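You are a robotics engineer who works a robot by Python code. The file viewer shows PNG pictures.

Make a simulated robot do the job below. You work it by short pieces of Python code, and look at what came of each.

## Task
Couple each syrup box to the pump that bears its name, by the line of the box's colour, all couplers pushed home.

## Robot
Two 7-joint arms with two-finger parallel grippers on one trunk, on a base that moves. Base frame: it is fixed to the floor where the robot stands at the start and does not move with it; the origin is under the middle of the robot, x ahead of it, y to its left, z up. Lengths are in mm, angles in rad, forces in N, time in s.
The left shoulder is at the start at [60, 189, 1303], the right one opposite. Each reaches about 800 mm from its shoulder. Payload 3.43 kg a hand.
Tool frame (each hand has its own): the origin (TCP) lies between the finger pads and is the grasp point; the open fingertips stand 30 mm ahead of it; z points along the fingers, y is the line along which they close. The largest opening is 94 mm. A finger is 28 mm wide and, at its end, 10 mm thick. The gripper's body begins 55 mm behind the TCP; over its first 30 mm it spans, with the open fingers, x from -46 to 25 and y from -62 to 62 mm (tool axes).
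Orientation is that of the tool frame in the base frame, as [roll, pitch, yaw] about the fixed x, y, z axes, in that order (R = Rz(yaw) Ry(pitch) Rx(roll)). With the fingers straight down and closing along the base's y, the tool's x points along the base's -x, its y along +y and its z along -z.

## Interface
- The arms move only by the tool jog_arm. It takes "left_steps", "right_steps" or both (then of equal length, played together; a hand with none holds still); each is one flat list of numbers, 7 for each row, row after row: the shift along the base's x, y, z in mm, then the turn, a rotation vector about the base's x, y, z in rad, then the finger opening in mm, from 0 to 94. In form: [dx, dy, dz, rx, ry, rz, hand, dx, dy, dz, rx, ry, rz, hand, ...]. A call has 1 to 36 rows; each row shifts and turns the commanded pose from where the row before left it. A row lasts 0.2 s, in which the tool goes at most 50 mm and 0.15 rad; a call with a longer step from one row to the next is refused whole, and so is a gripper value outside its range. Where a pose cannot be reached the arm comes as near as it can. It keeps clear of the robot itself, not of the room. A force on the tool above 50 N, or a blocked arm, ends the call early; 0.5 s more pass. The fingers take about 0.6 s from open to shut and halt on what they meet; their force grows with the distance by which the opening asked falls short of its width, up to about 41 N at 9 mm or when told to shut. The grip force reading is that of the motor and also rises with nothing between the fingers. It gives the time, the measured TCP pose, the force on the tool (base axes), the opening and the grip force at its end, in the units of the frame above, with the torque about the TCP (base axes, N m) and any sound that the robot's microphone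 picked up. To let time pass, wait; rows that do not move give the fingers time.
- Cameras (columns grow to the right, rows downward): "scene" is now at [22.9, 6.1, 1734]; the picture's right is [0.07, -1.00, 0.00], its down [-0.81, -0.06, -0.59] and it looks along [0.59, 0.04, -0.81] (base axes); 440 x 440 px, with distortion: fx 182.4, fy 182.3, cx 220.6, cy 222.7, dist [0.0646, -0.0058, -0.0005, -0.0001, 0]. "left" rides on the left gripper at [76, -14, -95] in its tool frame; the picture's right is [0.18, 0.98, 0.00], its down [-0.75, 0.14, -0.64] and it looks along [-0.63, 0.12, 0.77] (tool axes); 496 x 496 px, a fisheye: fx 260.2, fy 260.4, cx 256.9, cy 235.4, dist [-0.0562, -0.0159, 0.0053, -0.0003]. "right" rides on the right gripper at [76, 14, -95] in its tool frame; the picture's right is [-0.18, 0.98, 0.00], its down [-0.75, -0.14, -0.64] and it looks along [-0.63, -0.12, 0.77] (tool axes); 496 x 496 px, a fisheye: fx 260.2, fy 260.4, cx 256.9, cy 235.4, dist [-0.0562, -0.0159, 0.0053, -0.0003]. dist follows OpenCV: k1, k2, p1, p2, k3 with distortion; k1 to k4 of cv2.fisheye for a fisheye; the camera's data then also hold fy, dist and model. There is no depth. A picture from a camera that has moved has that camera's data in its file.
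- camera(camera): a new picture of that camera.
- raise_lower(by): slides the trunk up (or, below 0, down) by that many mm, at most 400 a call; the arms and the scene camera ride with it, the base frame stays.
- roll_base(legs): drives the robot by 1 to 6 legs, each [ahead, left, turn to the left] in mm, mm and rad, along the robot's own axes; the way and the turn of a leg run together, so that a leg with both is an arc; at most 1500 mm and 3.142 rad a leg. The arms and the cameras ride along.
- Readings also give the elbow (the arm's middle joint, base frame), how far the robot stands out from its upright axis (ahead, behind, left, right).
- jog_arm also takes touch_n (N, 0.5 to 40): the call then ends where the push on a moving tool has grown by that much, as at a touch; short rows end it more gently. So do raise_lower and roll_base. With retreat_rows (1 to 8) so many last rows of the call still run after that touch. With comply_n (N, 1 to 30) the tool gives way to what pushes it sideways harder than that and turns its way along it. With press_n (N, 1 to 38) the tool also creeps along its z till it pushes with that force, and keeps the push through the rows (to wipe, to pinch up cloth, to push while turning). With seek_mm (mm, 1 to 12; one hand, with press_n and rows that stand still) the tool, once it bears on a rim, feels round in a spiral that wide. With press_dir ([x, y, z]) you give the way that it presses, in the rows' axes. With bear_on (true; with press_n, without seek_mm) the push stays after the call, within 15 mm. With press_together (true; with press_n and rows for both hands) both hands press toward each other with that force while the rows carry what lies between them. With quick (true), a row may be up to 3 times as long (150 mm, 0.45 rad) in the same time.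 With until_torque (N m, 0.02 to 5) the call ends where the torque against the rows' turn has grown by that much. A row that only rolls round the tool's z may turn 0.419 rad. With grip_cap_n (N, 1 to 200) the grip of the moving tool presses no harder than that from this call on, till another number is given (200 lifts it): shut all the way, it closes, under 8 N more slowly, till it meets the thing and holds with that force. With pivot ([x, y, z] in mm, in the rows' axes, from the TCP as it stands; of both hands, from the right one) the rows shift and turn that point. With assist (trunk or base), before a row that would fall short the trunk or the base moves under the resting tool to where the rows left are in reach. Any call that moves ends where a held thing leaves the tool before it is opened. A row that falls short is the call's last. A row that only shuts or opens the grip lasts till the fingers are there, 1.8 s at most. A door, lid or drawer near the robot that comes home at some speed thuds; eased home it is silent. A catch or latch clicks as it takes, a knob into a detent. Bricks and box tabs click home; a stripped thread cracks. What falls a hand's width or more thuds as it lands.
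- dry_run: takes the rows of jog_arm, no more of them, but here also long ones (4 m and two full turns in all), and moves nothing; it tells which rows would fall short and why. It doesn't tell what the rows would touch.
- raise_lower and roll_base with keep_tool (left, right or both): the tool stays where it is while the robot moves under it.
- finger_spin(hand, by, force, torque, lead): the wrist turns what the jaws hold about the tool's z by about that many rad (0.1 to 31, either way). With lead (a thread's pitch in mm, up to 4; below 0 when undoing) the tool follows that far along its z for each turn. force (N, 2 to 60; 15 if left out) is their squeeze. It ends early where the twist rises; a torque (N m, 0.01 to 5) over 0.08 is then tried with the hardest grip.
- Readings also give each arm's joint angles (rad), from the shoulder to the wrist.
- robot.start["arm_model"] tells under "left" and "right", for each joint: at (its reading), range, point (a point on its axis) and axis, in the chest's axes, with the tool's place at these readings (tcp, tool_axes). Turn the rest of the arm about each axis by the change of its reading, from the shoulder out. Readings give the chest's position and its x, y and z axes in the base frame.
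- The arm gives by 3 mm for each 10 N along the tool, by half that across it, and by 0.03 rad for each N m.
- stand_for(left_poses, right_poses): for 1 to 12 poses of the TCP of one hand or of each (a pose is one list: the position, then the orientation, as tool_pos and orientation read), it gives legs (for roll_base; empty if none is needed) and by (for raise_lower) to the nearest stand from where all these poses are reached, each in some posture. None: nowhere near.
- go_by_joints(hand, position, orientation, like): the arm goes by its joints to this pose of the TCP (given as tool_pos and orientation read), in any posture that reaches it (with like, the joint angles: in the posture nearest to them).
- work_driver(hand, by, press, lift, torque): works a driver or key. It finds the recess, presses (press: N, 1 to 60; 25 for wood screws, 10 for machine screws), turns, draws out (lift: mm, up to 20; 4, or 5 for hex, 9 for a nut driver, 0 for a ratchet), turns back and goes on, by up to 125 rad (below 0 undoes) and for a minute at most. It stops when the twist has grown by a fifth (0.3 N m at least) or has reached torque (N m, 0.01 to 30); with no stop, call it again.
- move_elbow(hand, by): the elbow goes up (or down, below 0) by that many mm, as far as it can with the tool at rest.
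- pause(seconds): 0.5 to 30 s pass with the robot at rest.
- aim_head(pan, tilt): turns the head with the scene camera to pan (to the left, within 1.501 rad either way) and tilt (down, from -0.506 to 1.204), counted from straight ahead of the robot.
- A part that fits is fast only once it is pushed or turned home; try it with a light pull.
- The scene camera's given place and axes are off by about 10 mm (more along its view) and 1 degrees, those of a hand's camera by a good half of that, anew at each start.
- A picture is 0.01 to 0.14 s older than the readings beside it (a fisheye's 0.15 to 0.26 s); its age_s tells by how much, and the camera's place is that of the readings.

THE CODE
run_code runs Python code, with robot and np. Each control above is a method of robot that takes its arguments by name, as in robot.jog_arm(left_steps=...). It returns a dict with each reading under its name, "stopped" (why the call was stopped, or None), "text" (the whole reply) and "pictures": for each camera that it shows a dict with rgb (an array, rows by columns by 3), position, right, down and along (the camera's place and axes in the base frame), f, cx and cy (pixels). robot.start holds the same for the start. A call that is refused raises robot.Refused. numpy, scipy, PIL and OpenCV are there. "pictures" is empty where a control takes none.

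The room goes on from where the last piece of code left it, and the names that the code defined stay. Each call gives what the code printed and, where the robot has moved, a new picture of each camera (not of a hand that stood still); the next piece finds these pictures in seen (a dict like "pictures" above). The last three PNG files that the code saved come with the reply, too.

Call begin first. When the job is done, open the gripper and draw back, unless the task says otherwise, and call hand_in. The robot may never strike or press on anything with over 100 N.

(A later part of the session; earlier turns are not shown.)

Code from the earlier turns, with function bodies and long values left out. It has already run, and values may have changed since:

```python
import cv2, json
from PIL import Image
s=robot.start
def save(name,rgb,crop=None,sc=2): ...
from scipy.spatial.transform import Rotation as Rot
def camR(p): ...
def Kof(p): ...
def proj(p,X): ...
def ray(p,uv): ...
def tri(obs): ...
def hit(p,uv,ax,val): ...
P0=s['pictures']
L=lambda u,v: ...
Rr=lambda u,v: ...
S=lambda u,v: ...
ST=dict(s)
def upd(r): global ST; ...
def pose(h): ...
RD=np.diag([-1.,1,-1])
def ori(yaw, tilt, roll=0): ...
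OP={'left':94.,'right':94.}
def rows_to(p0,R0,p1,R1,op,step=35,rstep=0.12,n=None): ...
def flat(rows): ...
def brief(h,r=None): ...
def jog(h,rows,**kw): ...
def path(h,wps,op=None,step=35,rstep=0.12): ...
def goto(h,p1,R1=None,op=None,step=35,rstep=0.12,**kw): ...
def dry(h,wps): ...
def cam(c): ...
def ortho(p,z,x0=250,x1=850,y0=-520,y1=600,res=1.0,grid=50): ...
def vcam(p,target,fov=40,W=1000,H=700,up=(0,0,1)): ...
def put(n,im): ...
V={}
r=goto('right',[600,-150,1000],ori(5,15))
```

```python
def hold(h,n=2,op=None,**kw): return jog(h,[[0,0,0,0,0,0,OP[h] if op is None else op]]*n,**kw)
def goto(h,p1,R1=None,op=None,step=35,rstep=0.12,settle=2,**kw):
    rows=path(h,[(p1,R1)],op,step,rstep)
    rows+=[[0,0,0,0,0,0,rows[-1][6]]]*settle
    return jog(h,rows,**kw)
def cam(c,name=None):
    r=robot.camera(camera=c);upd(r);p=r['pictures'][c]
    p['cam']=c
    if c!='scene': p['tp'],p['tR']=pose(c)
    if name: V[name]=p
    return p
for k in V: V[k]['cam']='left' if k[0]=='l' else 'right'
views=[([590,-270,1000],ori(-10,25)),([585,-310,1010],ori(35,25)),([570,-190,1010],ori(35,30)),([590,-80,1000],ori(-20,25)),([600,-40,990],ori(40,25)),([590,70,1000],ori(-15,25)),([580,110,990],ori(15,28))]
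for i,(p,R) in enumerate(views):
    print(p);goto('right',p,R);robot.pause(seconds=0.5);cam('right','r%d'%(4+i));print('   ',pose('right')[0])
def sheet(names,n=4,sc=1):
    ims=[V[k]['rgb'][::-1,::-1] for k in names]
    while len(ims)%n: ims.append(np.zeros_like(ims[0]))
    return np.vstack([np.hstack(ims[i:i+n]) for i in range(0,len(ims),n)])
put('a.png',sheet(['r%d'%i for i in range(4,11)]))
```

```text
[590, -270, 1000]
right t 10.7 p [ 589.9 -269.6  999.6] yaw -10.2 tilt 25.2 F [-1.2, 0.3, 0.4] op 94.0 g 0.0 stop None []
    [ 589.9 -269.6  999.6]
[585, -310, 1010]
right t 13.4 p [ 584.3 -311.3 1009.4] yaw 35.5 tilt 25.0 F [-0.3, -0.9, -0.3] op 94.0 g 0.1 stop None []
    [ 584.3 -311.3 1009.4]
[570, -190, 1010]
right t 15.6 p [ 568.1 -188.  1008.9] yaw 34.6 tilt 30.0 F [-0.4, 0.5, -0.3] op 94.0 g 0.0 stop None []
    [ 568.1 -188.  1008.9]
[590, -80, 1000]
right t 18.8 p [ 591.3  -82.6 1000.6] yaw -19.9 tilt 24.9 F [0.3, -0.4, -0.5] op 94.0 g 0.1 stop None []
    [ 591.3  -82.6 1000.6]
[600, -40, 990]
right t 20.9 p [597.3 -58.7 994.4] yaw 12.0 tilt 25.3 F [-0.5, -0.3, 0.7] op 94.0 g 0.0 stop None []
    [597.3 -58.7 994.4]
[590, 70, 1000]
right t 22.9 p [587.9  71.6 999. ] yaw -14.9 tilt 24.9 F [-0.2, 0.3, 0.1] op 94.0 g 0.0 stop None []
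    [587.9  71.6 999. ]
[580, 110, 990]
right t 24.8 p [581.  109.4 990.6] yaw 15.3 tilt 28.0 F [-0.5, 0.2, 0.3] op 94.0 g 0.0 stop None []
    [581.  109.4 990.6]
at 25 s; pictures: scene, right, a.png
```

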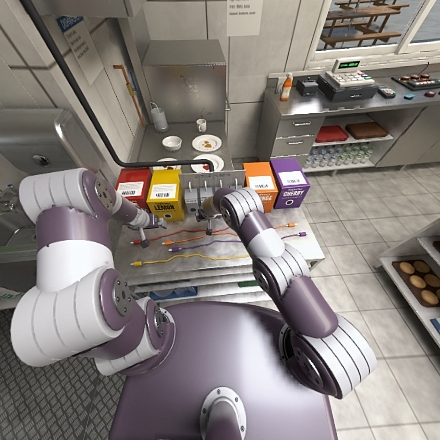

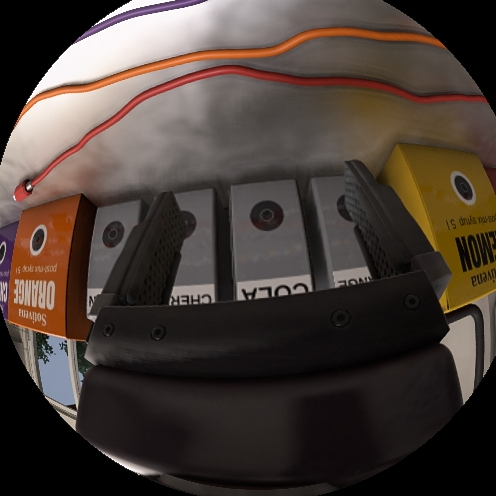

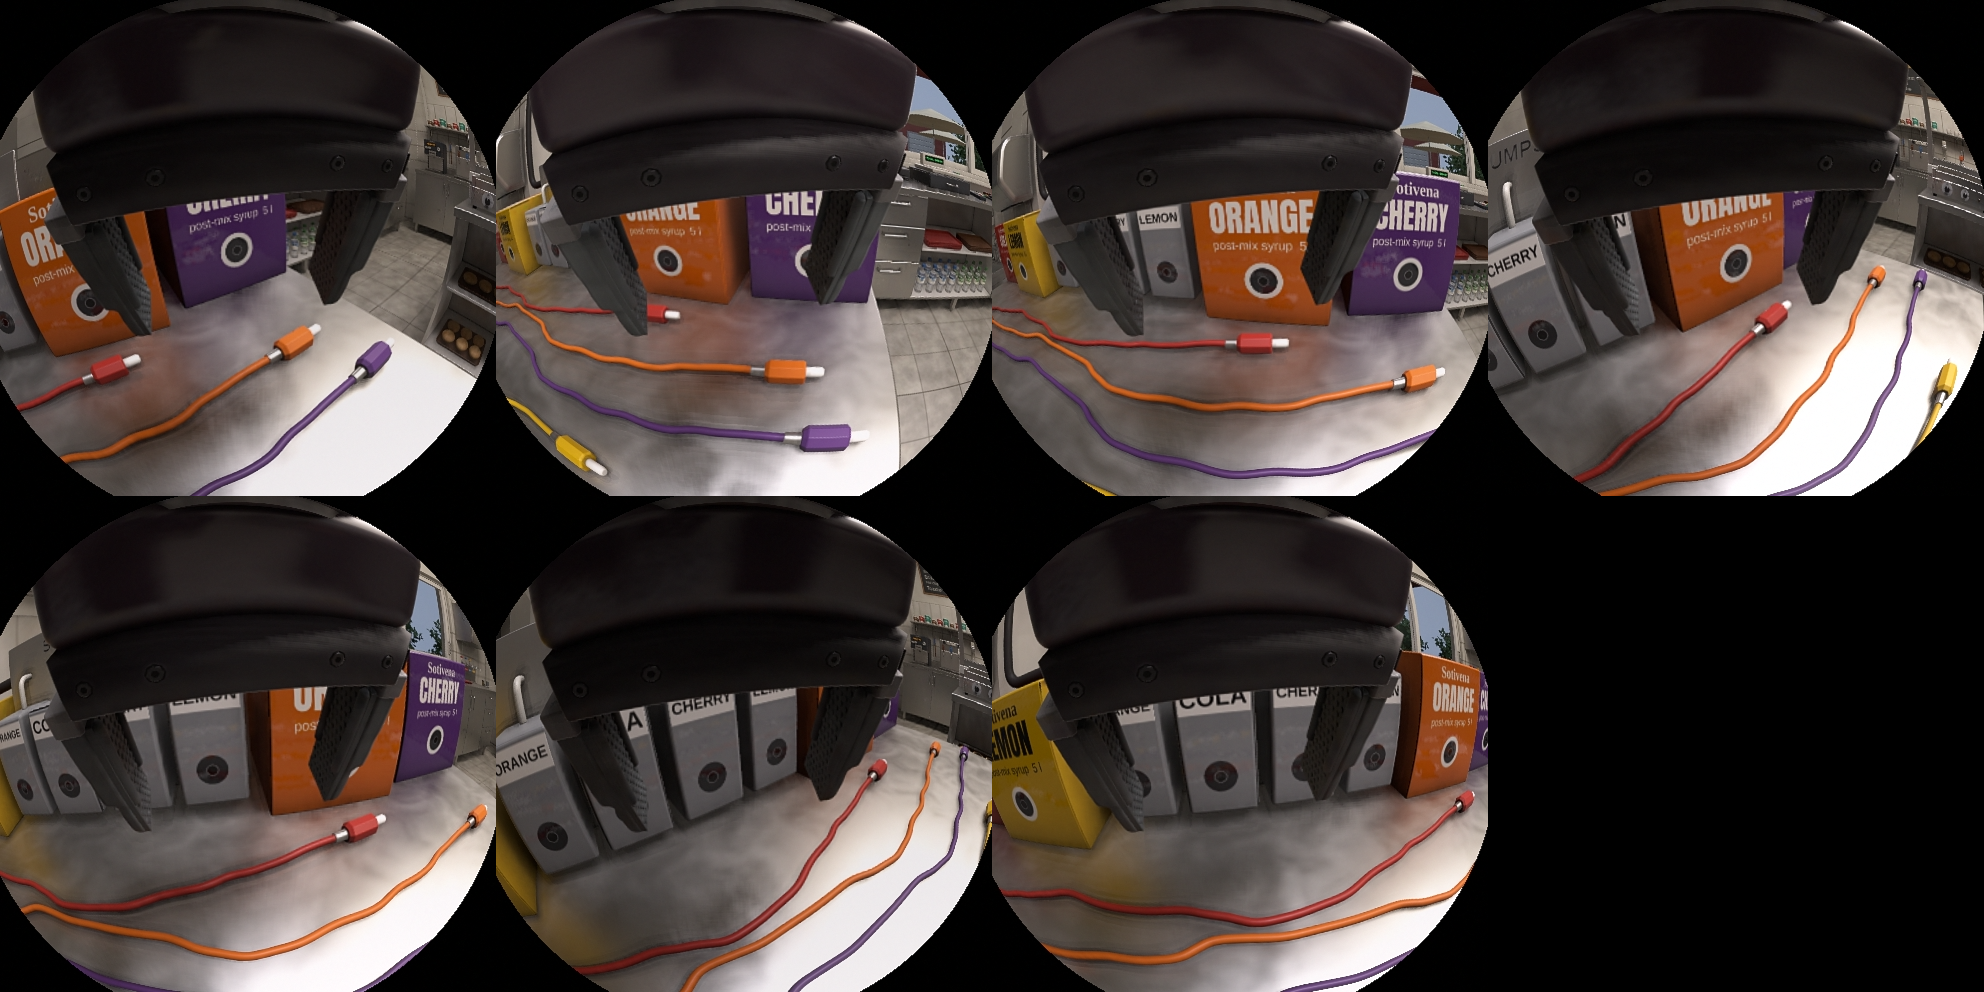

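```python
STD=('time','left_tool','left_ori','left_ft','left_torq','left_open','left_grip','left_joint','left_elbow','right_tool','right_ori','right_ft','right_torq','right_open','right_grip','right_joint','right_elbow','trunk travel','robot x','stands out','chest','head pan','left joints allow','right joints allow')
def brief(h,r=None):
    p,R=pose(h)
    y=R[:,1]
    yaw=np.degrees(np.arctan2(-y[0],y[1])); tilt=np.degrees(np.arctan2(-R[2,0],-R[2,2]))
    print(h,'t',ST['time'],'p',p,'yaw %.1f tilt %.1f roll %.1f'%(yaw,tilt,np.degrees(np.arcsin(y[2]))),'F',ST[h+'_ft_force'],'op',ST[h+'_opening'],'g',ST[h+'_grip_force'],'stop',ST['stopped'])
    if r:
        for l in r['text'].split('\n'):
            if l and not l.startswith(STD): print('    >>',l)
goto('right',[540,-150,1060],ori(10,25))
views=[([500,440,1000],ori(25,25)),([500,440,1010],ori(-15,28)),([510,330,1000],ori(35,25)),([520,290,1010],ori(-5,20)),([560,190,1000],ori(30,25)),([570,170,990],ori(-15,25)),([580,80,1000],ori(5,28))]
for i,(p,R) in enumerate(views):
    print(p);goto('left',p,R);cam('left','l%d'%(2+i))
put('a.png',sheet(['l%d'%i for i in range(2,9)]))
```

```text
right t 27.6 p [ 540.4 -148.9 1061. ] yaw 9.8 tilt 24.9 roll 0.1 F [0.6, 0.2, 0.5] op 94.0 g 0.1 stop None
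    >> left_mean force: [0.22, 0.42, 0.16]
    >> right_mean force: [-0.48, -0.42, 0.28]
[500, 440, 1000]
left t 29.5 p [ 500.5  437.8 1000.2] yaw 25.3 tilt 25.0 roll 0.3 F [-0.9, 0.4, -0.5] op 94.0 g 0.0 stop None
    >> left_mean force: [0.32, 0.69, -0.61]
    >> right_mean force: [0.06, -0.11, 0.16]
[500, 440, 1010]
left t 31.1 p [ 498.9  440.7 1010.3] yaw -15.2 tilt 28.0 roll -0.1 F [-0.6, -0.9, -0.5] op 94.0 g 0.0 stop None
    >> left_mean force: [-0.47, -0.34, 0.25]
    >> right_mean force: [0.35, 0.33, -0.02]
[510, 330, 1000]
left t 33.3 p [511.  330.  999.7] yaw 35.3 tilt 25.0 roll 0.2 F [-0.1, -0.4, -0.5] op 94.0 g 0.1 stop None
    >> left_mean force: [-0.04, -0.69, 0.64]
    >> right_mean force: [-0.41, 0.04, -0.25]
[520, 290, 1010]
left t 35.0 p [ 519.1  289.9 1012.2] yaw -5.1 tilt 19.9 roll -0.1 F [-0.6, -0.1, 0.3] op 94.0 g 0.0 stop None
    >> left_mean force: [-0.16, -0.52, -0.16]
    >> right_mean force: [-0.3, 0.02, 0.05]
[560, 190, 1000]
left t 37.5 p [559.4 189.2 998.3] yaw 30.2 tilt 25.4 roll -0.0 F [0.3, 0.1, -0.6] op 94.0 g 0.0 stop None
    >> left_mean force: [0.1, -0.23, -0.02]
    >> right_mean force: [-0.09, 0.21, 0.05]
[570, 170, 990]
left t 39.4 p [569.8 171.9 989. ] yaw -15.3 tilt 25.0 roll -0.1 F [-0.1, 0.6, -0.1] op 94.0 g 0.1 stop None
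    >> left_mean force: [0.31, -0.02, -0.29]
    >> right_mean force: [0.27, -0.37, -0.06]
[580, 80, 1000]
left t 40.7 p [ 581.1   80.  1002.3] yaw 5.2 tilt 27.9 roll -0.0 F [0.0, 0.2, 0.5] op 94.0 g 0.1 stop None
    >> left_mean force: [0.62, -0.6, -0.04]
    >> right_mean force: [-0.05, 0.04, -0.13]
at 41 s; pictures: scene, right, left, a.png
```

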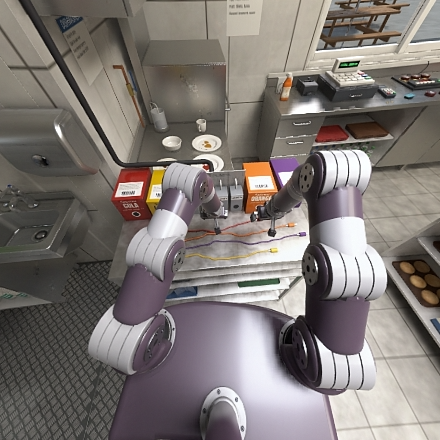

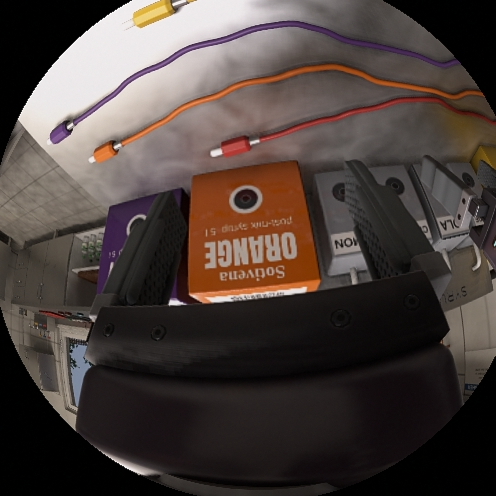

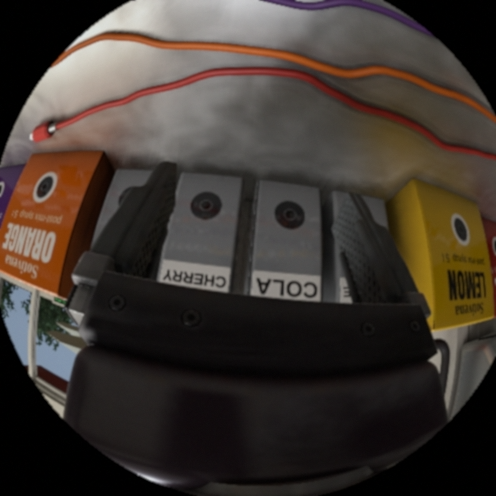

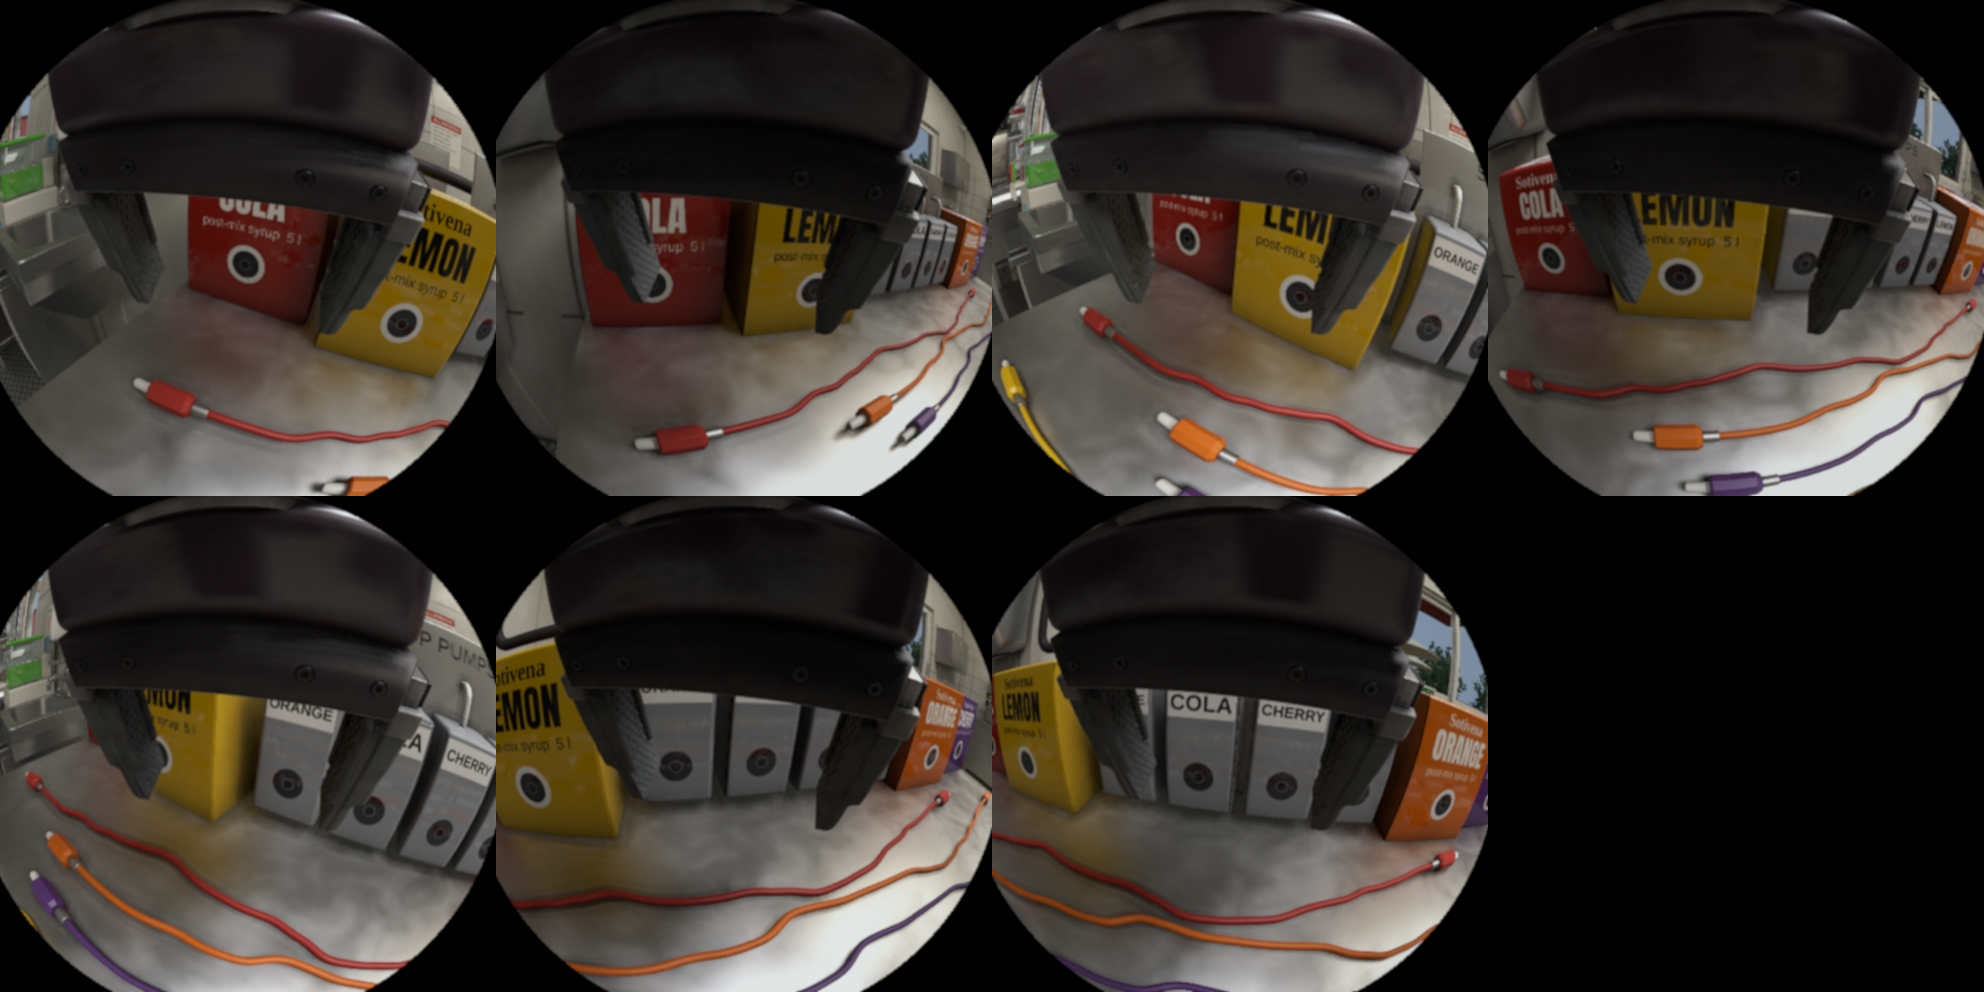

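```python
from scipy.optimize import least_squares
from scipy import ndimage as ndi
V['l0']=dict(P0['left'],cam='left');V['r0']=dict(P0['right'],cam='right')
def dirv(yaw): return np.array([np.cos(np.radians(yaw)),np.sin(np.radians(yaw)),0.])
def pl(p,uv,C,yaw):
    n=dirv(yaw);r=ray(p,uv);return p['position']+r*((np.asarray(C)-p['position'])@n)/(r@n)
F=lambda k,u,v,i,j:(V[k],np.array([495-(u-496*i),495-(v-496*j)],float))
SK={}
SK['Bcola']=tri([F('l2',245,264,0,0),F('l4',1188,239,2,0),F('l5',1552,258,3,0)])[0]
SK['Blemon']=tri([F('l2',402,322,0,0),F('l5',1680,275,3,0),F('l7',533,787,1,1)])[0]
SK['Porange']=tri([F('l4',1430,327,2,0),F('l6',287,783,0,1),F('l7',676,765,1,1)])[0]
SK['Pcola']=tri([F('l8',1198,777,2,1),F('l6',369,810,0,1),F('l7',761,761,1,1)])[0]
SK['Pcherry']=tri([F('r7',1542,334,3,0),F('r8',68,786,0,1),F('r9',713,776,1,1)])[0]
SK['Plemon']=tri([F('r6',1166,271,2,0),F('r8',212,770,0,1),F('r9',777,749,1,1)])[0]
SK['Borange']=tri([F('r5',668,257,1,0),F('r6',1263,281,2,0),F('r7',1737,265,3,0)])[0]
SK['Bcherry']=tri([F('r4',236,250,0,0),F('r6',1407,272,2,0),F('r8',435,741,0,1)])[0]
for k in SK: print(k,SK[k])
SY={k:10. for k in SK}
def patch(p,C,yaw,half=35,res=0.5):
    g=np.arange(-half,half+1e-6,res);e=-dirv(yaw+90)
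    X=np.asarray(C)+g[None,:,None]*e+(-g)[:,None,None]*np.array([0,0,1.])
    uv=proj(p,X).astype(np.float32)
    return cv2.remap(p['rgb'],uv[...,0],uv[...,1],cv2.INTER_CUBIC)
def detect(p,C,yaw,rad=15.5):
    half=35;res=0.5
    im=patch(p,C,yaw);g=im.astype(float).mean(2)
    gg=np.arange(-half,half+1e-6,res);rr=np.hypot(gg[None],gg[:,None])
    T=((rr>rad+1)&(rr<rad+4))/((rr>rad+1)&(rr<rad+4)).sum()-((rr>rad-5)&(rr<rad-1))/((rr>rad-5)&(rr<rad-1)).sum()
    sc=cv2.filter2D(g,-1,T);sc[rr>13]=-1e9
    cy,cx=np.unravel_index(sc.argmax(),sc.shape);c=np.array([cx,cy],float)
    an=np.linspace(0,2*np.pi,72,endpoint=False);rs=np.arange(rad-4,rad+4,0.1)/res
    for it in range(2):
        pr=ndi.map_coordinates(g,[c[1]+np.sin(an)[:,None]*rs,c[0]+np.cos(an)[:,None]*rs],order=1)
        d=ndi.gaussian_filter1d(pr,6,axis=1,order=1,mode='nearest');i=d.argmax(1)
        pts=c+np.stack([np.cos(an),np.sin(an)],1)*rs[i][:,None]
        f=least_squares(lambda q:np.hypot(*(pts-q[:2]).T)-q[2],[*c,rad/res],loss='soft_l1',f_scale=0.6);c=f.x[:2]
    e=np.sqrt(np.mean((np.hypot(*(pts-c).T)-f.x[2])**2))*res
    X=np.asarray(C)+(c[0]*res-half)*(-dirv(yaw+90))+(half-c[1]*res)*np.array([0,0,1.])
    im=im.copy();cv2.circle(im,(int(round(c[0])),int(round(c[1]))),int(round(f.x[2])),(0,255,0),1)
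    return proj(p,X),e,f.x[2]*res,im,X
DET={};tiles=[]
for sk in SK:
    for k,p in V.items():
        uv=proj(p,SK[sk]);d=SK[sk]-p['position']
        if np.hypot(*(uv-248))>235 or np.linalg.norm(d)>480 or d@dirv(10)/np.linalg.norm(d)<0.55: continue
        uv,e,rad,im,X=detect(p,SK[sk],SY[sk])
        if e<0.75:
            DET[(sk,k)]=(uv,e,rad);cv2.putText(im,'%s %s'%(sk,k),(1,12),0,0.4,(0,255,255),1);cv2.putText(im,'%.2f %.1f'%(e,rad),(1,135),0,0.4,(0,255,255),1);tiles.append(im)
def tile(ims,n=10):
    ims=list(ims)
    while len(ims)%n: ims.append(np.zeros_like(ims[0]))
    return np.vstack([np.hstack(ims[i:i+n]) for i in range(0,len(ims),n)])
put('a.png',tile(tiles));print(len(tiles))
```

```text
Bcola [613.76 503.78 934.79]
Blemon [610.6  336.58 936.42]
Porange [662.71 209.02 934.6 ]
Pcola [677.13 130.15 933.64]
Pcherry [628.51  58.36 966.54]
Plemon [700.09 -25.24 934.36]
Borange [ 706.04 -153.24  932.78]
Bcherry [ 747.76 -318.78  934.74]
38
at 41 s; pictures: a.png
```

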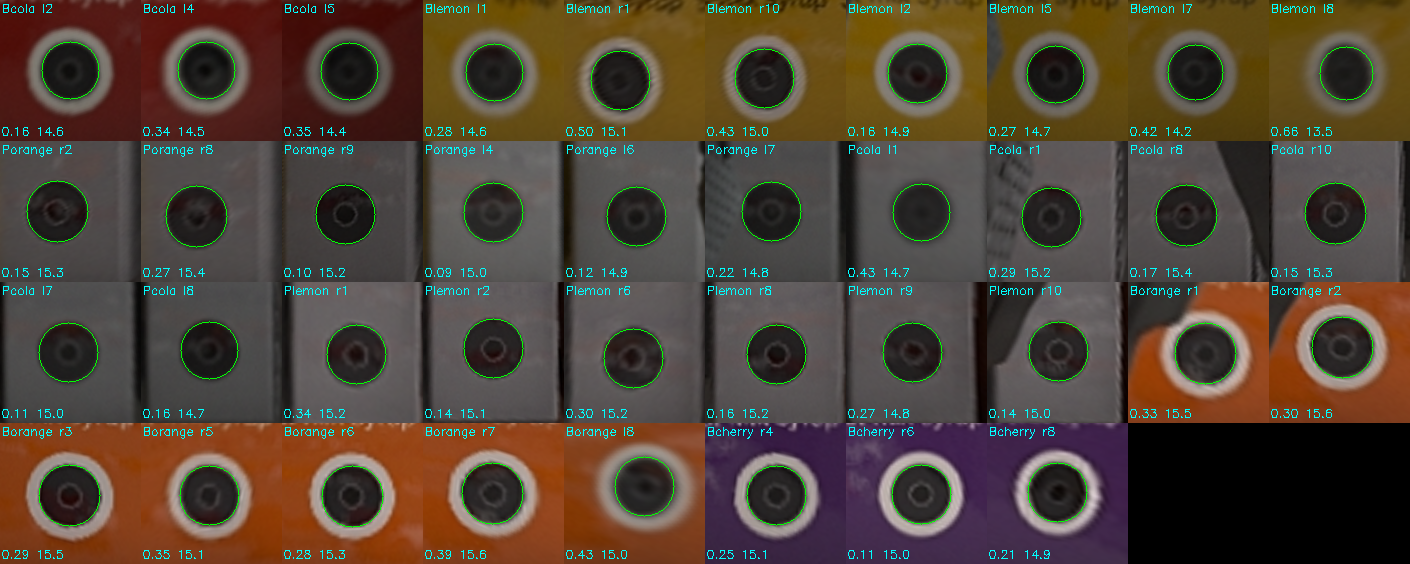

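```python
SK['Pcherry']=np.array([689,52,934.])
CAL={'left':np.zeros(6),'right':np.zeros(6)}
def cor(p,cal=None):
    if p.get('done') or p['cam']=='scene': return p
    c=(cal or CAL)[p['cam']];R=camR(p);R2=R@Rot.from_rotvec(c[3:]).as_matrix()
    q=dict(p);q['position']=p['position']+R@c[:3];q['right'],q['down'],q['along']=R2.T;q['done']=True
    return q
def detect_all(lim=0.5):
    global DET
    DET={};tiles=[]
    for sk in SK:
        for k,p in V.items():
            p=cor(p)
            uv=proj(p,SK[sk]);d=SK[sk]-p['position']
            if np.hypot(*(uv-248))>235 or np.linalg.norm(d)>480 or d@dirv(10)/np.linalg.norm(d)<0.55: continue
            uv,e,rad,im,X=detect(p,SK[sk],SY[sk],15.1)
            if e<lim and abs(rad-15)<0.8:
                DET[(sk,k)]=(uv,e,rad);cv2.putText(im,'%s %s'%(sk,k),(1,12),0,0.4,(0,255,255),1);cv2.putText(im,'%.2f %.1f'%(e,rad),(1,135),0,0.4,(0,255,255),1);tiles.append(im)
    return tiles
def ba():
    names=list(SK)
    def res(x):
        cal={'left':x[:6],'right':x[6:12]};C={k:cor(V[k],cal) for k in V}
        out=[(proj(C[k],x[12+3*names.index(sk):15+3*names.index(sk)])-uv)/0.4 for (sk,k),(uv,e,rad) in DET.items()]
        pr=np.array([4,4,4,.01,.01,.01]*2)
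        return np.concatenate(out+[x[:12]/pr])
    x0=np.concatenate([CAL['left'],CAL['right']]+[SK[n] for n in names])
    f=least_squares(res,x0,loss='soft_l1',x_scale=np.array([1,1,1,.003,.003,.003]*2+[1]*24))
    x=f.x;CAL['left']=x[:6];CAL['right']=x[6:12]
    sd=np.sqrt(np.diag(np.linalg.inv(f.jac.T@f.jac)))
    for i,n in enumerate(names): SK[n]=x[12+3*i:15+3*i];print(n,SK[n],sd[12+3*i:15+3*i],'u %.1f v %.1f'%(SK[n]@dirv(10),SK[n]@dirv(100)))
    r=res(x)[:-12].reshape(-1,2)*0.4
    print('rms',np.sqrt((r**2).mean()),'max',np.abs(r).max(),len(r))
    for h,o in (('left',0),('right',6)): print(h,x[o:o+3],np.degrees(x[o+3:o+6]),sd[o:o+3],np.degrees(sd[o+3:o+6]))
    return r
detect_all();ba();t=detect_all();r=ba();put('a.png',tile(t))
for k,e in zip(DET,r):
    if np.abs(e).max()>0.7: print(k,e)
```

```text
Bcola [610.22 501.67 940.84] [1.65 1.41 3.12] u 688.1 v 388.1
Blemon [610.78 336.93 939.34] [0.89 0.79 3.06] u 660.0 v 225.8
Porange [663.33 210.23 938.33] [1.53 0.82 3.11] u 689.8 v 91.9
Pcola [676.96 130.8  938.07] [0.96 0.87 3.05] u 689.4 v 11.3
Pcherry [688.16  51.88 938.82] [0.87 0.76 2.97] u 686.7 v -68.4
Plemon [702.75 -27.02 938.04] [0.93 0.89 3.04] u 687.4 v -148.6
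Borange [ 705.88 -154.86  938.36] [0.62 0.86 3.06] u 668.3 v -275.1
Bcherry [ 751.43 -322.1   937.48] [1.97 1.12 2.97] u 684.1 v -447.7
rms 0.721605234660742 max 2.8919843824648694 45
left [-2.41  3.89 -0.19] [ 0.02  0.43 -0.03] [1.   2.76 1.43] [0.17 0.17 0.08]
right [-1.4   2.63  0.75] [-0.54  0.01  0.34] [1.06 2.85 1.3 ] [0.16 0.17 0.07]
Bcola [609.88 501.84 941.75] [1.51 1.29 3.31] u 687.8 v 388.3
Blemon [611.09 337.17 939.97] [0.88 0.8  3.25] u 660.4 v 225.9
Porange [663.45 210.43 939.15] [1.63 0.83 3.3 ] u 689.9 v 92.0
Pcola [677.01 131.02 938.94] [1.01 0.88 3.24] u 689.5 v 11.5
Pcherry [688.36  52.13 939.64] [0.9  0.77 3.15] u 687.0 v -68.2
Plemon [702.83 -26.76 938.84] [0.98 0.89 3.23] u 687.5 v -148.4
Borange [ 705.92 -154.58  939.25] [0.62 0.87 3.26] u 668.3 v -274.8
Bcherry [ 751.65 -321.92  938.17] [2.01 1.13 3.15] u 684.3 v -447.6
rms 0.7309515342185929 max 2.910106696151388 43
left [-1.95  4.7  -0.21] [ 0.03  0.36 -0.05] [1.02 2.97 1.48] [0.17 0.18 0.08]
right [-1.17  3.21  0.52] [-0.58  0.03  0.36] [1.13 3.02 1.34] [0.17 0.18 0.08]
('Porange', 'r2') [-1.52 -1.45]
('Porange', 'r9') [ 1.23 -0.09]
('Porange', 'l6') [1.07 2.91]
('Pcola', 'r8') [-0.73  0.12]
('Pcola', 'l8') [ 0.   -0.78]
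('Pcherry', 'r1') [ 0.93 -0.33]
('Pcherry', 'r2') [-0.39 -1.94]
('Pcherry', 'r3') [0.33 0.87]
('Pcherry', 'l6') [-0.05  2.09]
('Pcherry', 'l8') [ 0.12 -1.46]
('Plemon', 'r1') [ 1.01 -0.19]
('Plemon', 'r2') [-0.34 -1.91]
('Plemon', 'r6') [-0.79  0.39]
('Borange', 'r2') [-0.32 -1.17]
('Borange', 'r6') [-0.23  0.92]
('Borange', 'l8') [ 0.61 -2.  ]
at 41 s; pictures: a.png
```

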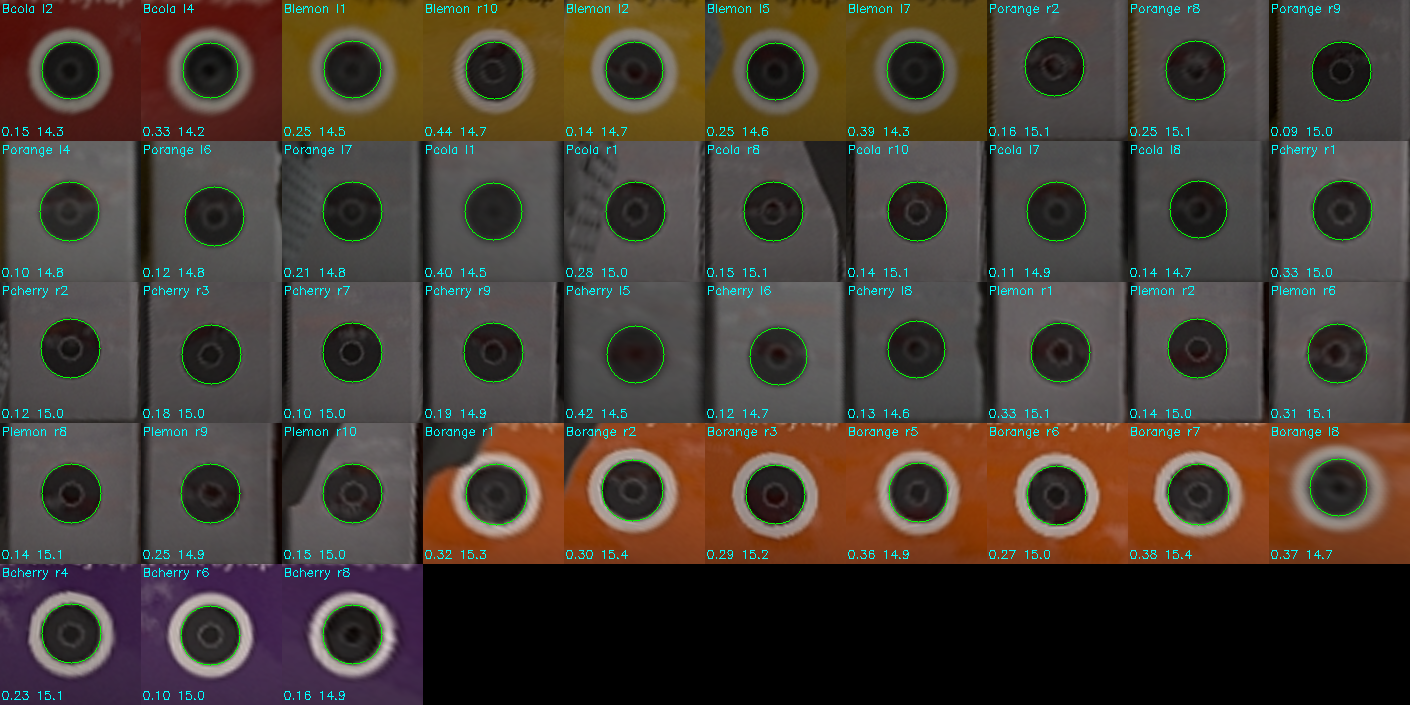

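```python
STD=STD+('left_mean','right_mean')
def snap(h,name=None):
    upd(robot.pause(seconds=0.6));return cam(h,name)
views=[([580,120,1030],ori(10,0)),([560,120,1010],ori(10,50)),([570,130,1020],ori(10,25,-30)),([570,150,1020],ori(10,25,30)),([560,140,1010],ori(35,25)),([560,140,1000],ori(-15,35)),([510,400,1010],ori(10,45)),([500,470,1030],ori(10,5)),([510,450,1000],ori(-10,25))]
for i,(p,R) in enumerate(views):
    print(p)
    if i==6: goto('left',[490,200,1030])
    goto('left',p,R);snap('left','l%d'%(9+i))
goto('left',[460,400,1080],ori(10,25))
views=[([590,30,1030],ori(10,0)),([570,30,1010],ori(10,50)),([580,30,1020],ori(10,25,-30)),([580,30,1020],ori(10,25,30)),([580,60,1000],ori(10,25)),([590,-250,1010],ori(10,45)),([610,-290,1030],ori(10,5)),([620,-330,1000],ori(20,25))]
for i,(p,R) in enumerate(views):
    print(p);goto('right',p,R);snap('right','r%d'%(11+i))
for k in ['r1','r2','r3','l1','l6','l8']: V.pop(k)
detect_all();ba();t=detect_all();r=ba();put('a.png',tile(t,12))
for k,e in zip(DET,r):
    if np.abs(e).max()>0.7: print(k,e)
```

```text
[580, 120, 1030]
left t 41.8 p [ 577.6   95.8 1014.4] yaw 7.1 tilt 16.3 roll -0.2 F [-1.1, 0.3, 0.0] op 94.0 g 0.1 stop None
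    >> left hand out of reach, approached as far as the arm can: row 3 (row 3: joint 5 at its end (1 is at the shoulder); short by 9.0 mm and 0.087 rad)
[560, 120, 1010]
left t 44.1 p [ 562.   119.5 1008.6] yaw 10.2 tilt 49.8 roll -0.2 F [0.4, 0.7, -0.4] op 94.0 g 0.1 stop None
[570, 130, 1020]
left t 46.5 p [ 569.2  130.3 1018.8] yaw 10.0 tilt 25.1 roll -30.1 F [-0.4, -0.5, 0.4] op 94.0 g 0.1 stop None
[570, 150, 1020]
left t 49.7 p [ 571.5  148.8 1019.9] yaw 9.6 tilt 24.5 roll 30.2 F [0.2, -0.8, -0.2] op 94.0 g 0.1 stop None
[560, 140, 1010]
left t 52.0 p [ 560.3  140.  1011.8] yaw 35.3 tilt 25.4 roll -0.3 F [-0.5, 0.1, -0.1] op 94.0 g 0.1 stop None
[560, 140, 1000]
left t 54.7 p [559.4 142.2 999.9] yaw -14.9 tilt 34.7 roll 0.3 F [-0.3, -0.6, 1.4] op 94.0 g 0.1 stop None
[510, 400, 1010]
left t 56.6 p [ 490.8  200.2 1029.1] yaw -14.8 tilt 34.9 roll 0.2 F [0.0, -0.8, 0.6] op 94.0 g 0.0 stop None
left t 59.2 p [ 509.   402.6 1009.1] yaw 9.7 tilt 45.3 roll 0.1 F [-0.6, -1.5, 0.1] op 94.0 g 0.1 stop None
[500, 470, 1030]
left t 61.5 p [ 502.7  449.2 1027.1] yaw 9.9 tilt 15.0 roll -0.3 F [-0.5, -0.1, -1.5] op 94.0 g 0.1 stop None
    >> left hand out of reach, approached as far as the arm can: row 5 (row 5: joint 5 at its end (1 is at the shoulder); short by 6.0 mm and 0.052 rad)
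[510, 450, 1000]
left t 64.0 p [509.2 450.9 997.4] yaw -9.9 tilt 24.9 roll 0.3 F [-0.4, 0.2, 0.3] op 94.0 g 0.1 stop None
left t 66.1 p [ 461.1  400.6 1081.8] yaw 10.2 tilt 24.9 roll -0.0 F [0.2, -0.4, -0.4] op 94.0 g 0.1 stop None
[590, 30, 1030]
right t 69.0 p [ 583.1   15.5 1032.6] yaw 10.1 tilt 1.6 roll -0.0 F [-0.1, 0.4, 0.3] op 94.0 g 0.1 stop None
    >> right hand out of reach, approached as far as the arm can: row 6 (row 6: joint 6 at its end (1 is at the shoulder); short by 11.0 mm and 0.017 rad)
[570, 30, 1010]
right t 71.7 p [ 571.4   30.8 1009.9] yaw 9.8 tilt 49.8 roll -0.1 F [-0.6, 0.5, 0.3] op 94.0 g 0.0 stop None
[580, 30, 1020]
right t 74.0 p [ 579.9   29.3 1020.1] yaw 10.1 tilt 25.0 roll -29.5 F [0.5, -0.1, -0.6] op 94.0 g 0.0 stop None
[580, 30, 1020]
right t 77.2 p [ 579.6   30.3 1018.5] yaw 9.8 tilt 25.0 roll 29.5 F [0.3, -0.1, -0.2] op 94.0 g 0.0 stop None
[580, 60, 1000]
right t 79.5 p [ 581.2   60.2 1002.8] yaw 10.0 tilt 25.0 roll 0.6 F [-1.0, -0.5, -0.3] op 94.0 g 0.1 stop None
[590, -250, 1010]
right t 82.5 p [ 590.5 -251.5 1010.2] yaw 10.0 tilt 45.0 roll -0.3 F [-0.7, 0.0, 0.3] op 94.0 g 0.1 stop None
[610, -290, 1030]
right t 84.6 p [ 601.6 -277.8 1024.2] yaw 10.2 tilt 17.3 roll -0.1 F [0.0, 0.3, 0.5] op 94.0 g 0.1 stop None
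    >> right hand out of reach, approached as far as the arm can: row 5 (row 5: joint 5 at its end (1 is at the shoulder); short by 7.0 mm and 0.105 rad)
[620, -330, 1000]
right t 86.2 p [ 620.  -329.3  999.7] yaw 20.0 tilt 25.0 roll 0.1 F [-0.4, 0.1, -0.3] op 94.0 g 0.1 stop None
Bcola [619.25 507.66 933.76] [1.5  0.96 0.95] u 698.0 v 392.4
Blemon [613.17 337.5  935.35] [0.63 0.4  0.49] u 662.5 v 225.9
Porange [665.23 210.06 935.1 ] [0.52 0.47 0.44] u 691.6 v 91.4
Pcola [678.09 130.83 935.35] [0.53 0.36 0.43] u 690.5 v 11.1
Pcherry [690.17  51.66 935.68] [0.59 0.34 0.42] u 688.7 v -69.0
Plemon [703.47 -27.13 935.51] [0.43 0.39 0.38] u 688.1 v -148.9
Borange [ 706.99 -155.26  935.32] [0.62 0.59 0.48] u 669.3 v -275.7
Bcherry [ 752.01 -322.87  935.72] [1.05 0.44 0.7 ] u 684.5 v -448.5
rms 0.40378733272421236 max 1.543601278284541 69
left [-1.5   0.75  2.47] [-0.3   0.27 -0.03] [0.68 0.81 0.44] [0.17 0.14 0.07]
right [0.52 1.17 2.71] [-0.44 -0.45  0.23] [0.64 0.73 0.37] [0.15 0.12 0.05]
Bcola [616.45 506.14 935.32] [1.75 1.05 1.07] u 695.0 v 391.4
Blemon [613.22 337.4  935.44] [0.61 0.39 0.49] u 662.5 v 225.8
Porange [665.14 209.89 935.16] [0.53 0.47 0.46] u 691.5 v 91.2
Pcola [678.14 130.74 935.37] [0.61 0.36 0.45] u 690.5 v 11.0
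Pcherry [690.11  51.54 935.7 ] [0.59 0.34 0.42] u 688.6 v -69.1
Plemon [703.43 -27.24 935.51] [0.42 0.39 0.38] u 688.0 v -149.0
Borange [ 706.95 -155.38  935.36] [0.66 0.6  0.5 ] u 669.2 v -275.8
Bcherry [ 752.07 -322.96  935.68] [1.04 0.44 0.7 ] u 684.6 v -448.6
rms 0.4322242214937847 max 1.605132341511478 69
left [-1.44  1.25  2.53] [-0.18  0.23  0.02] [0.74 0.83 0.42] [0.18 0.15 0.07]
right [0.33 1.27 2.75] [-0.42 -0.43  0.23] [0.65 0.73 0.38] [0.15 0.13 0.05]
('Bcola', 'l4') [-1.61 -0.66]
('Porange', 'r9') [ 1.08 -0.24]
('Porange', 'l4') [-1.48 -0.26]
('Porange', 'l10') [ 0.1  -1.05]
('Porange', 'l12') [0.34 0.73]
('Pcola', 'l14') [0.1 1.1]
('Pcherry', 'l5') [0.29 0.7 ]
('Pcherry', 'l14') [-0.37  0.96]
('Pcherry', 'r14') [-0.12 -0.93]
('Borange', 'r6') [-0.95  0.25]
('Borange', 'r14') [ 0.15 -1.43]
('Bcherry', 'r6') [-0.74  0.21]
at 87 s; pictures: scene, right, left, a.png
```

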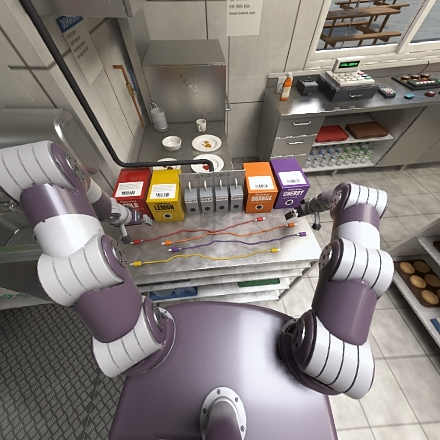

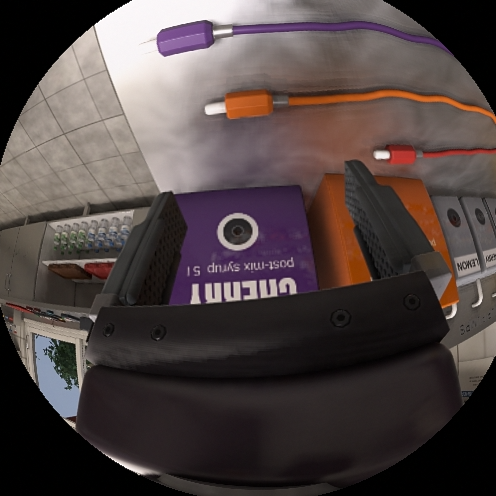

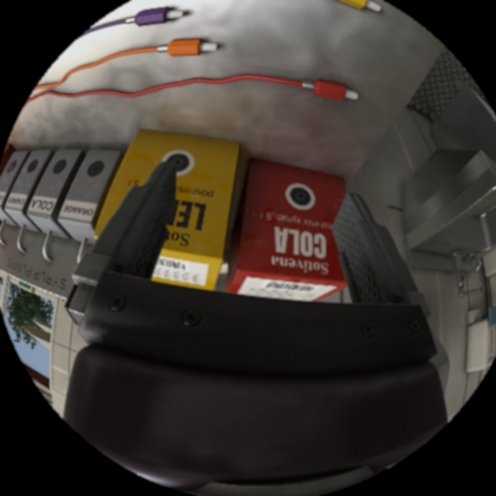

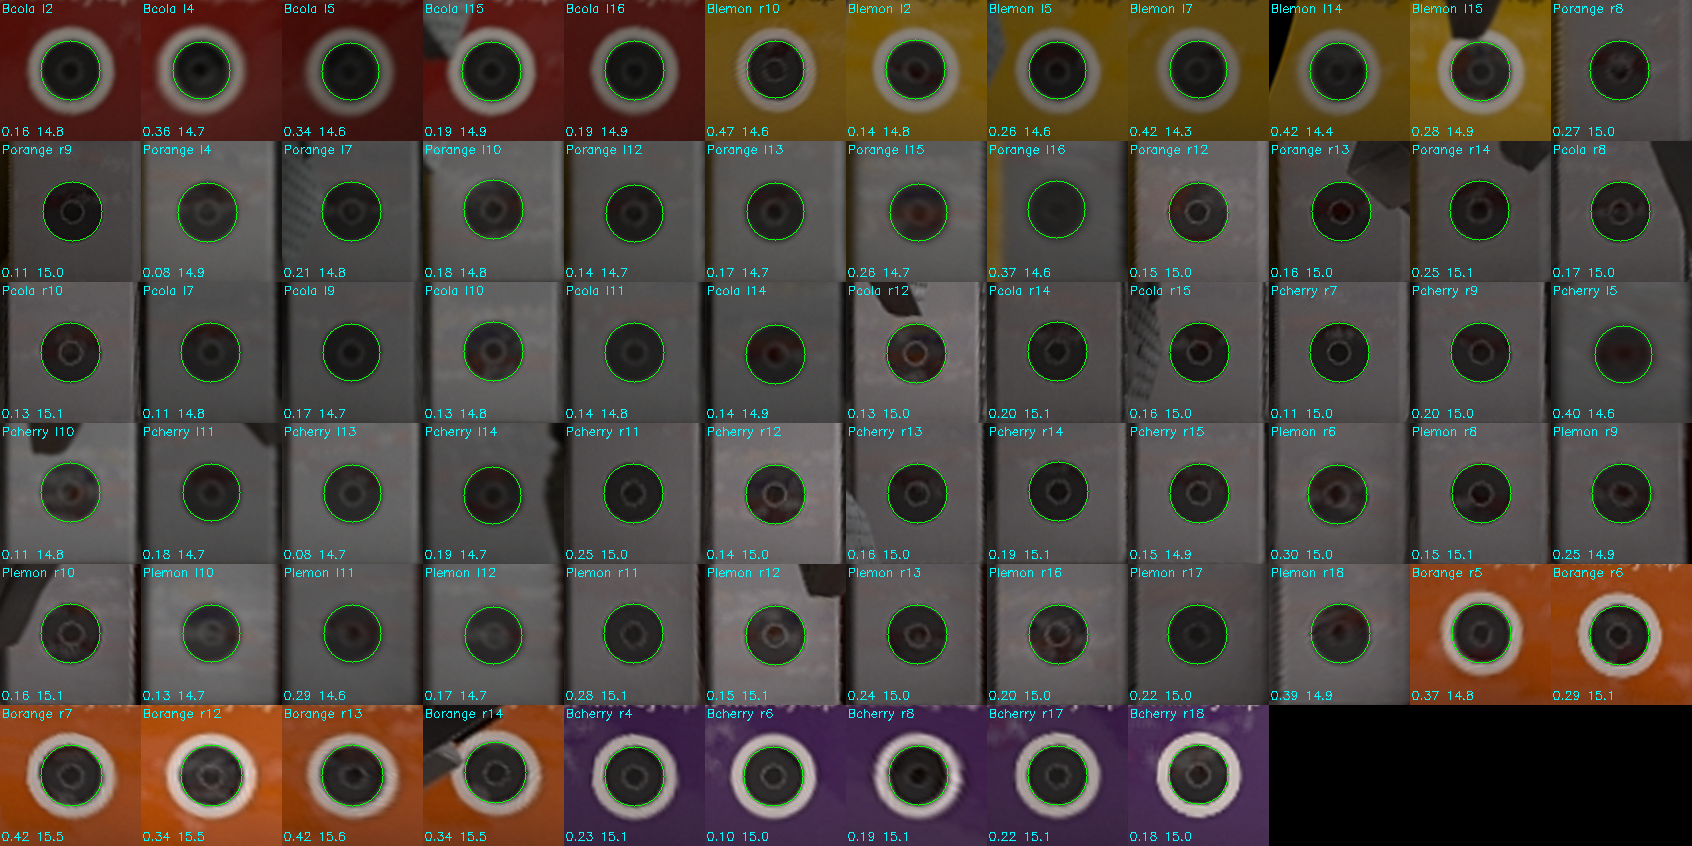

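```python
ims=[]
for sk,k in [('Bcola','l16'),('Blemon','l5'),('Pcola','r10'),('Borange','r6'),('Bcherry','r18'),('Bcherry','r4')]:
    im=patch(cor(V[k]),SK[sk],10,half=90,res=0.4).copy()
    for dz in range(-60,-20,10):
        v=int((90-dz)/0.4);cv2.line(im,(215,v),(235,v),(0,255,255),1);cv2.putText(im,str(dz),(238,v+4),0,0.35,(0,255,255),1)
    ims.append(im)
put('a.png',tile(ims,3))
put('b.png',ortho(cor(V['l16']),895,x0=400,x1=700,y0=230,y1=620,res=0.4))
put('c.png',ortho(cor(V['r17']),895,x0=500,x1=800,y0=-450,y1=-50,res=0.4))
```

```text
at 87 s; pictures: a.png, b.png, c.png
```

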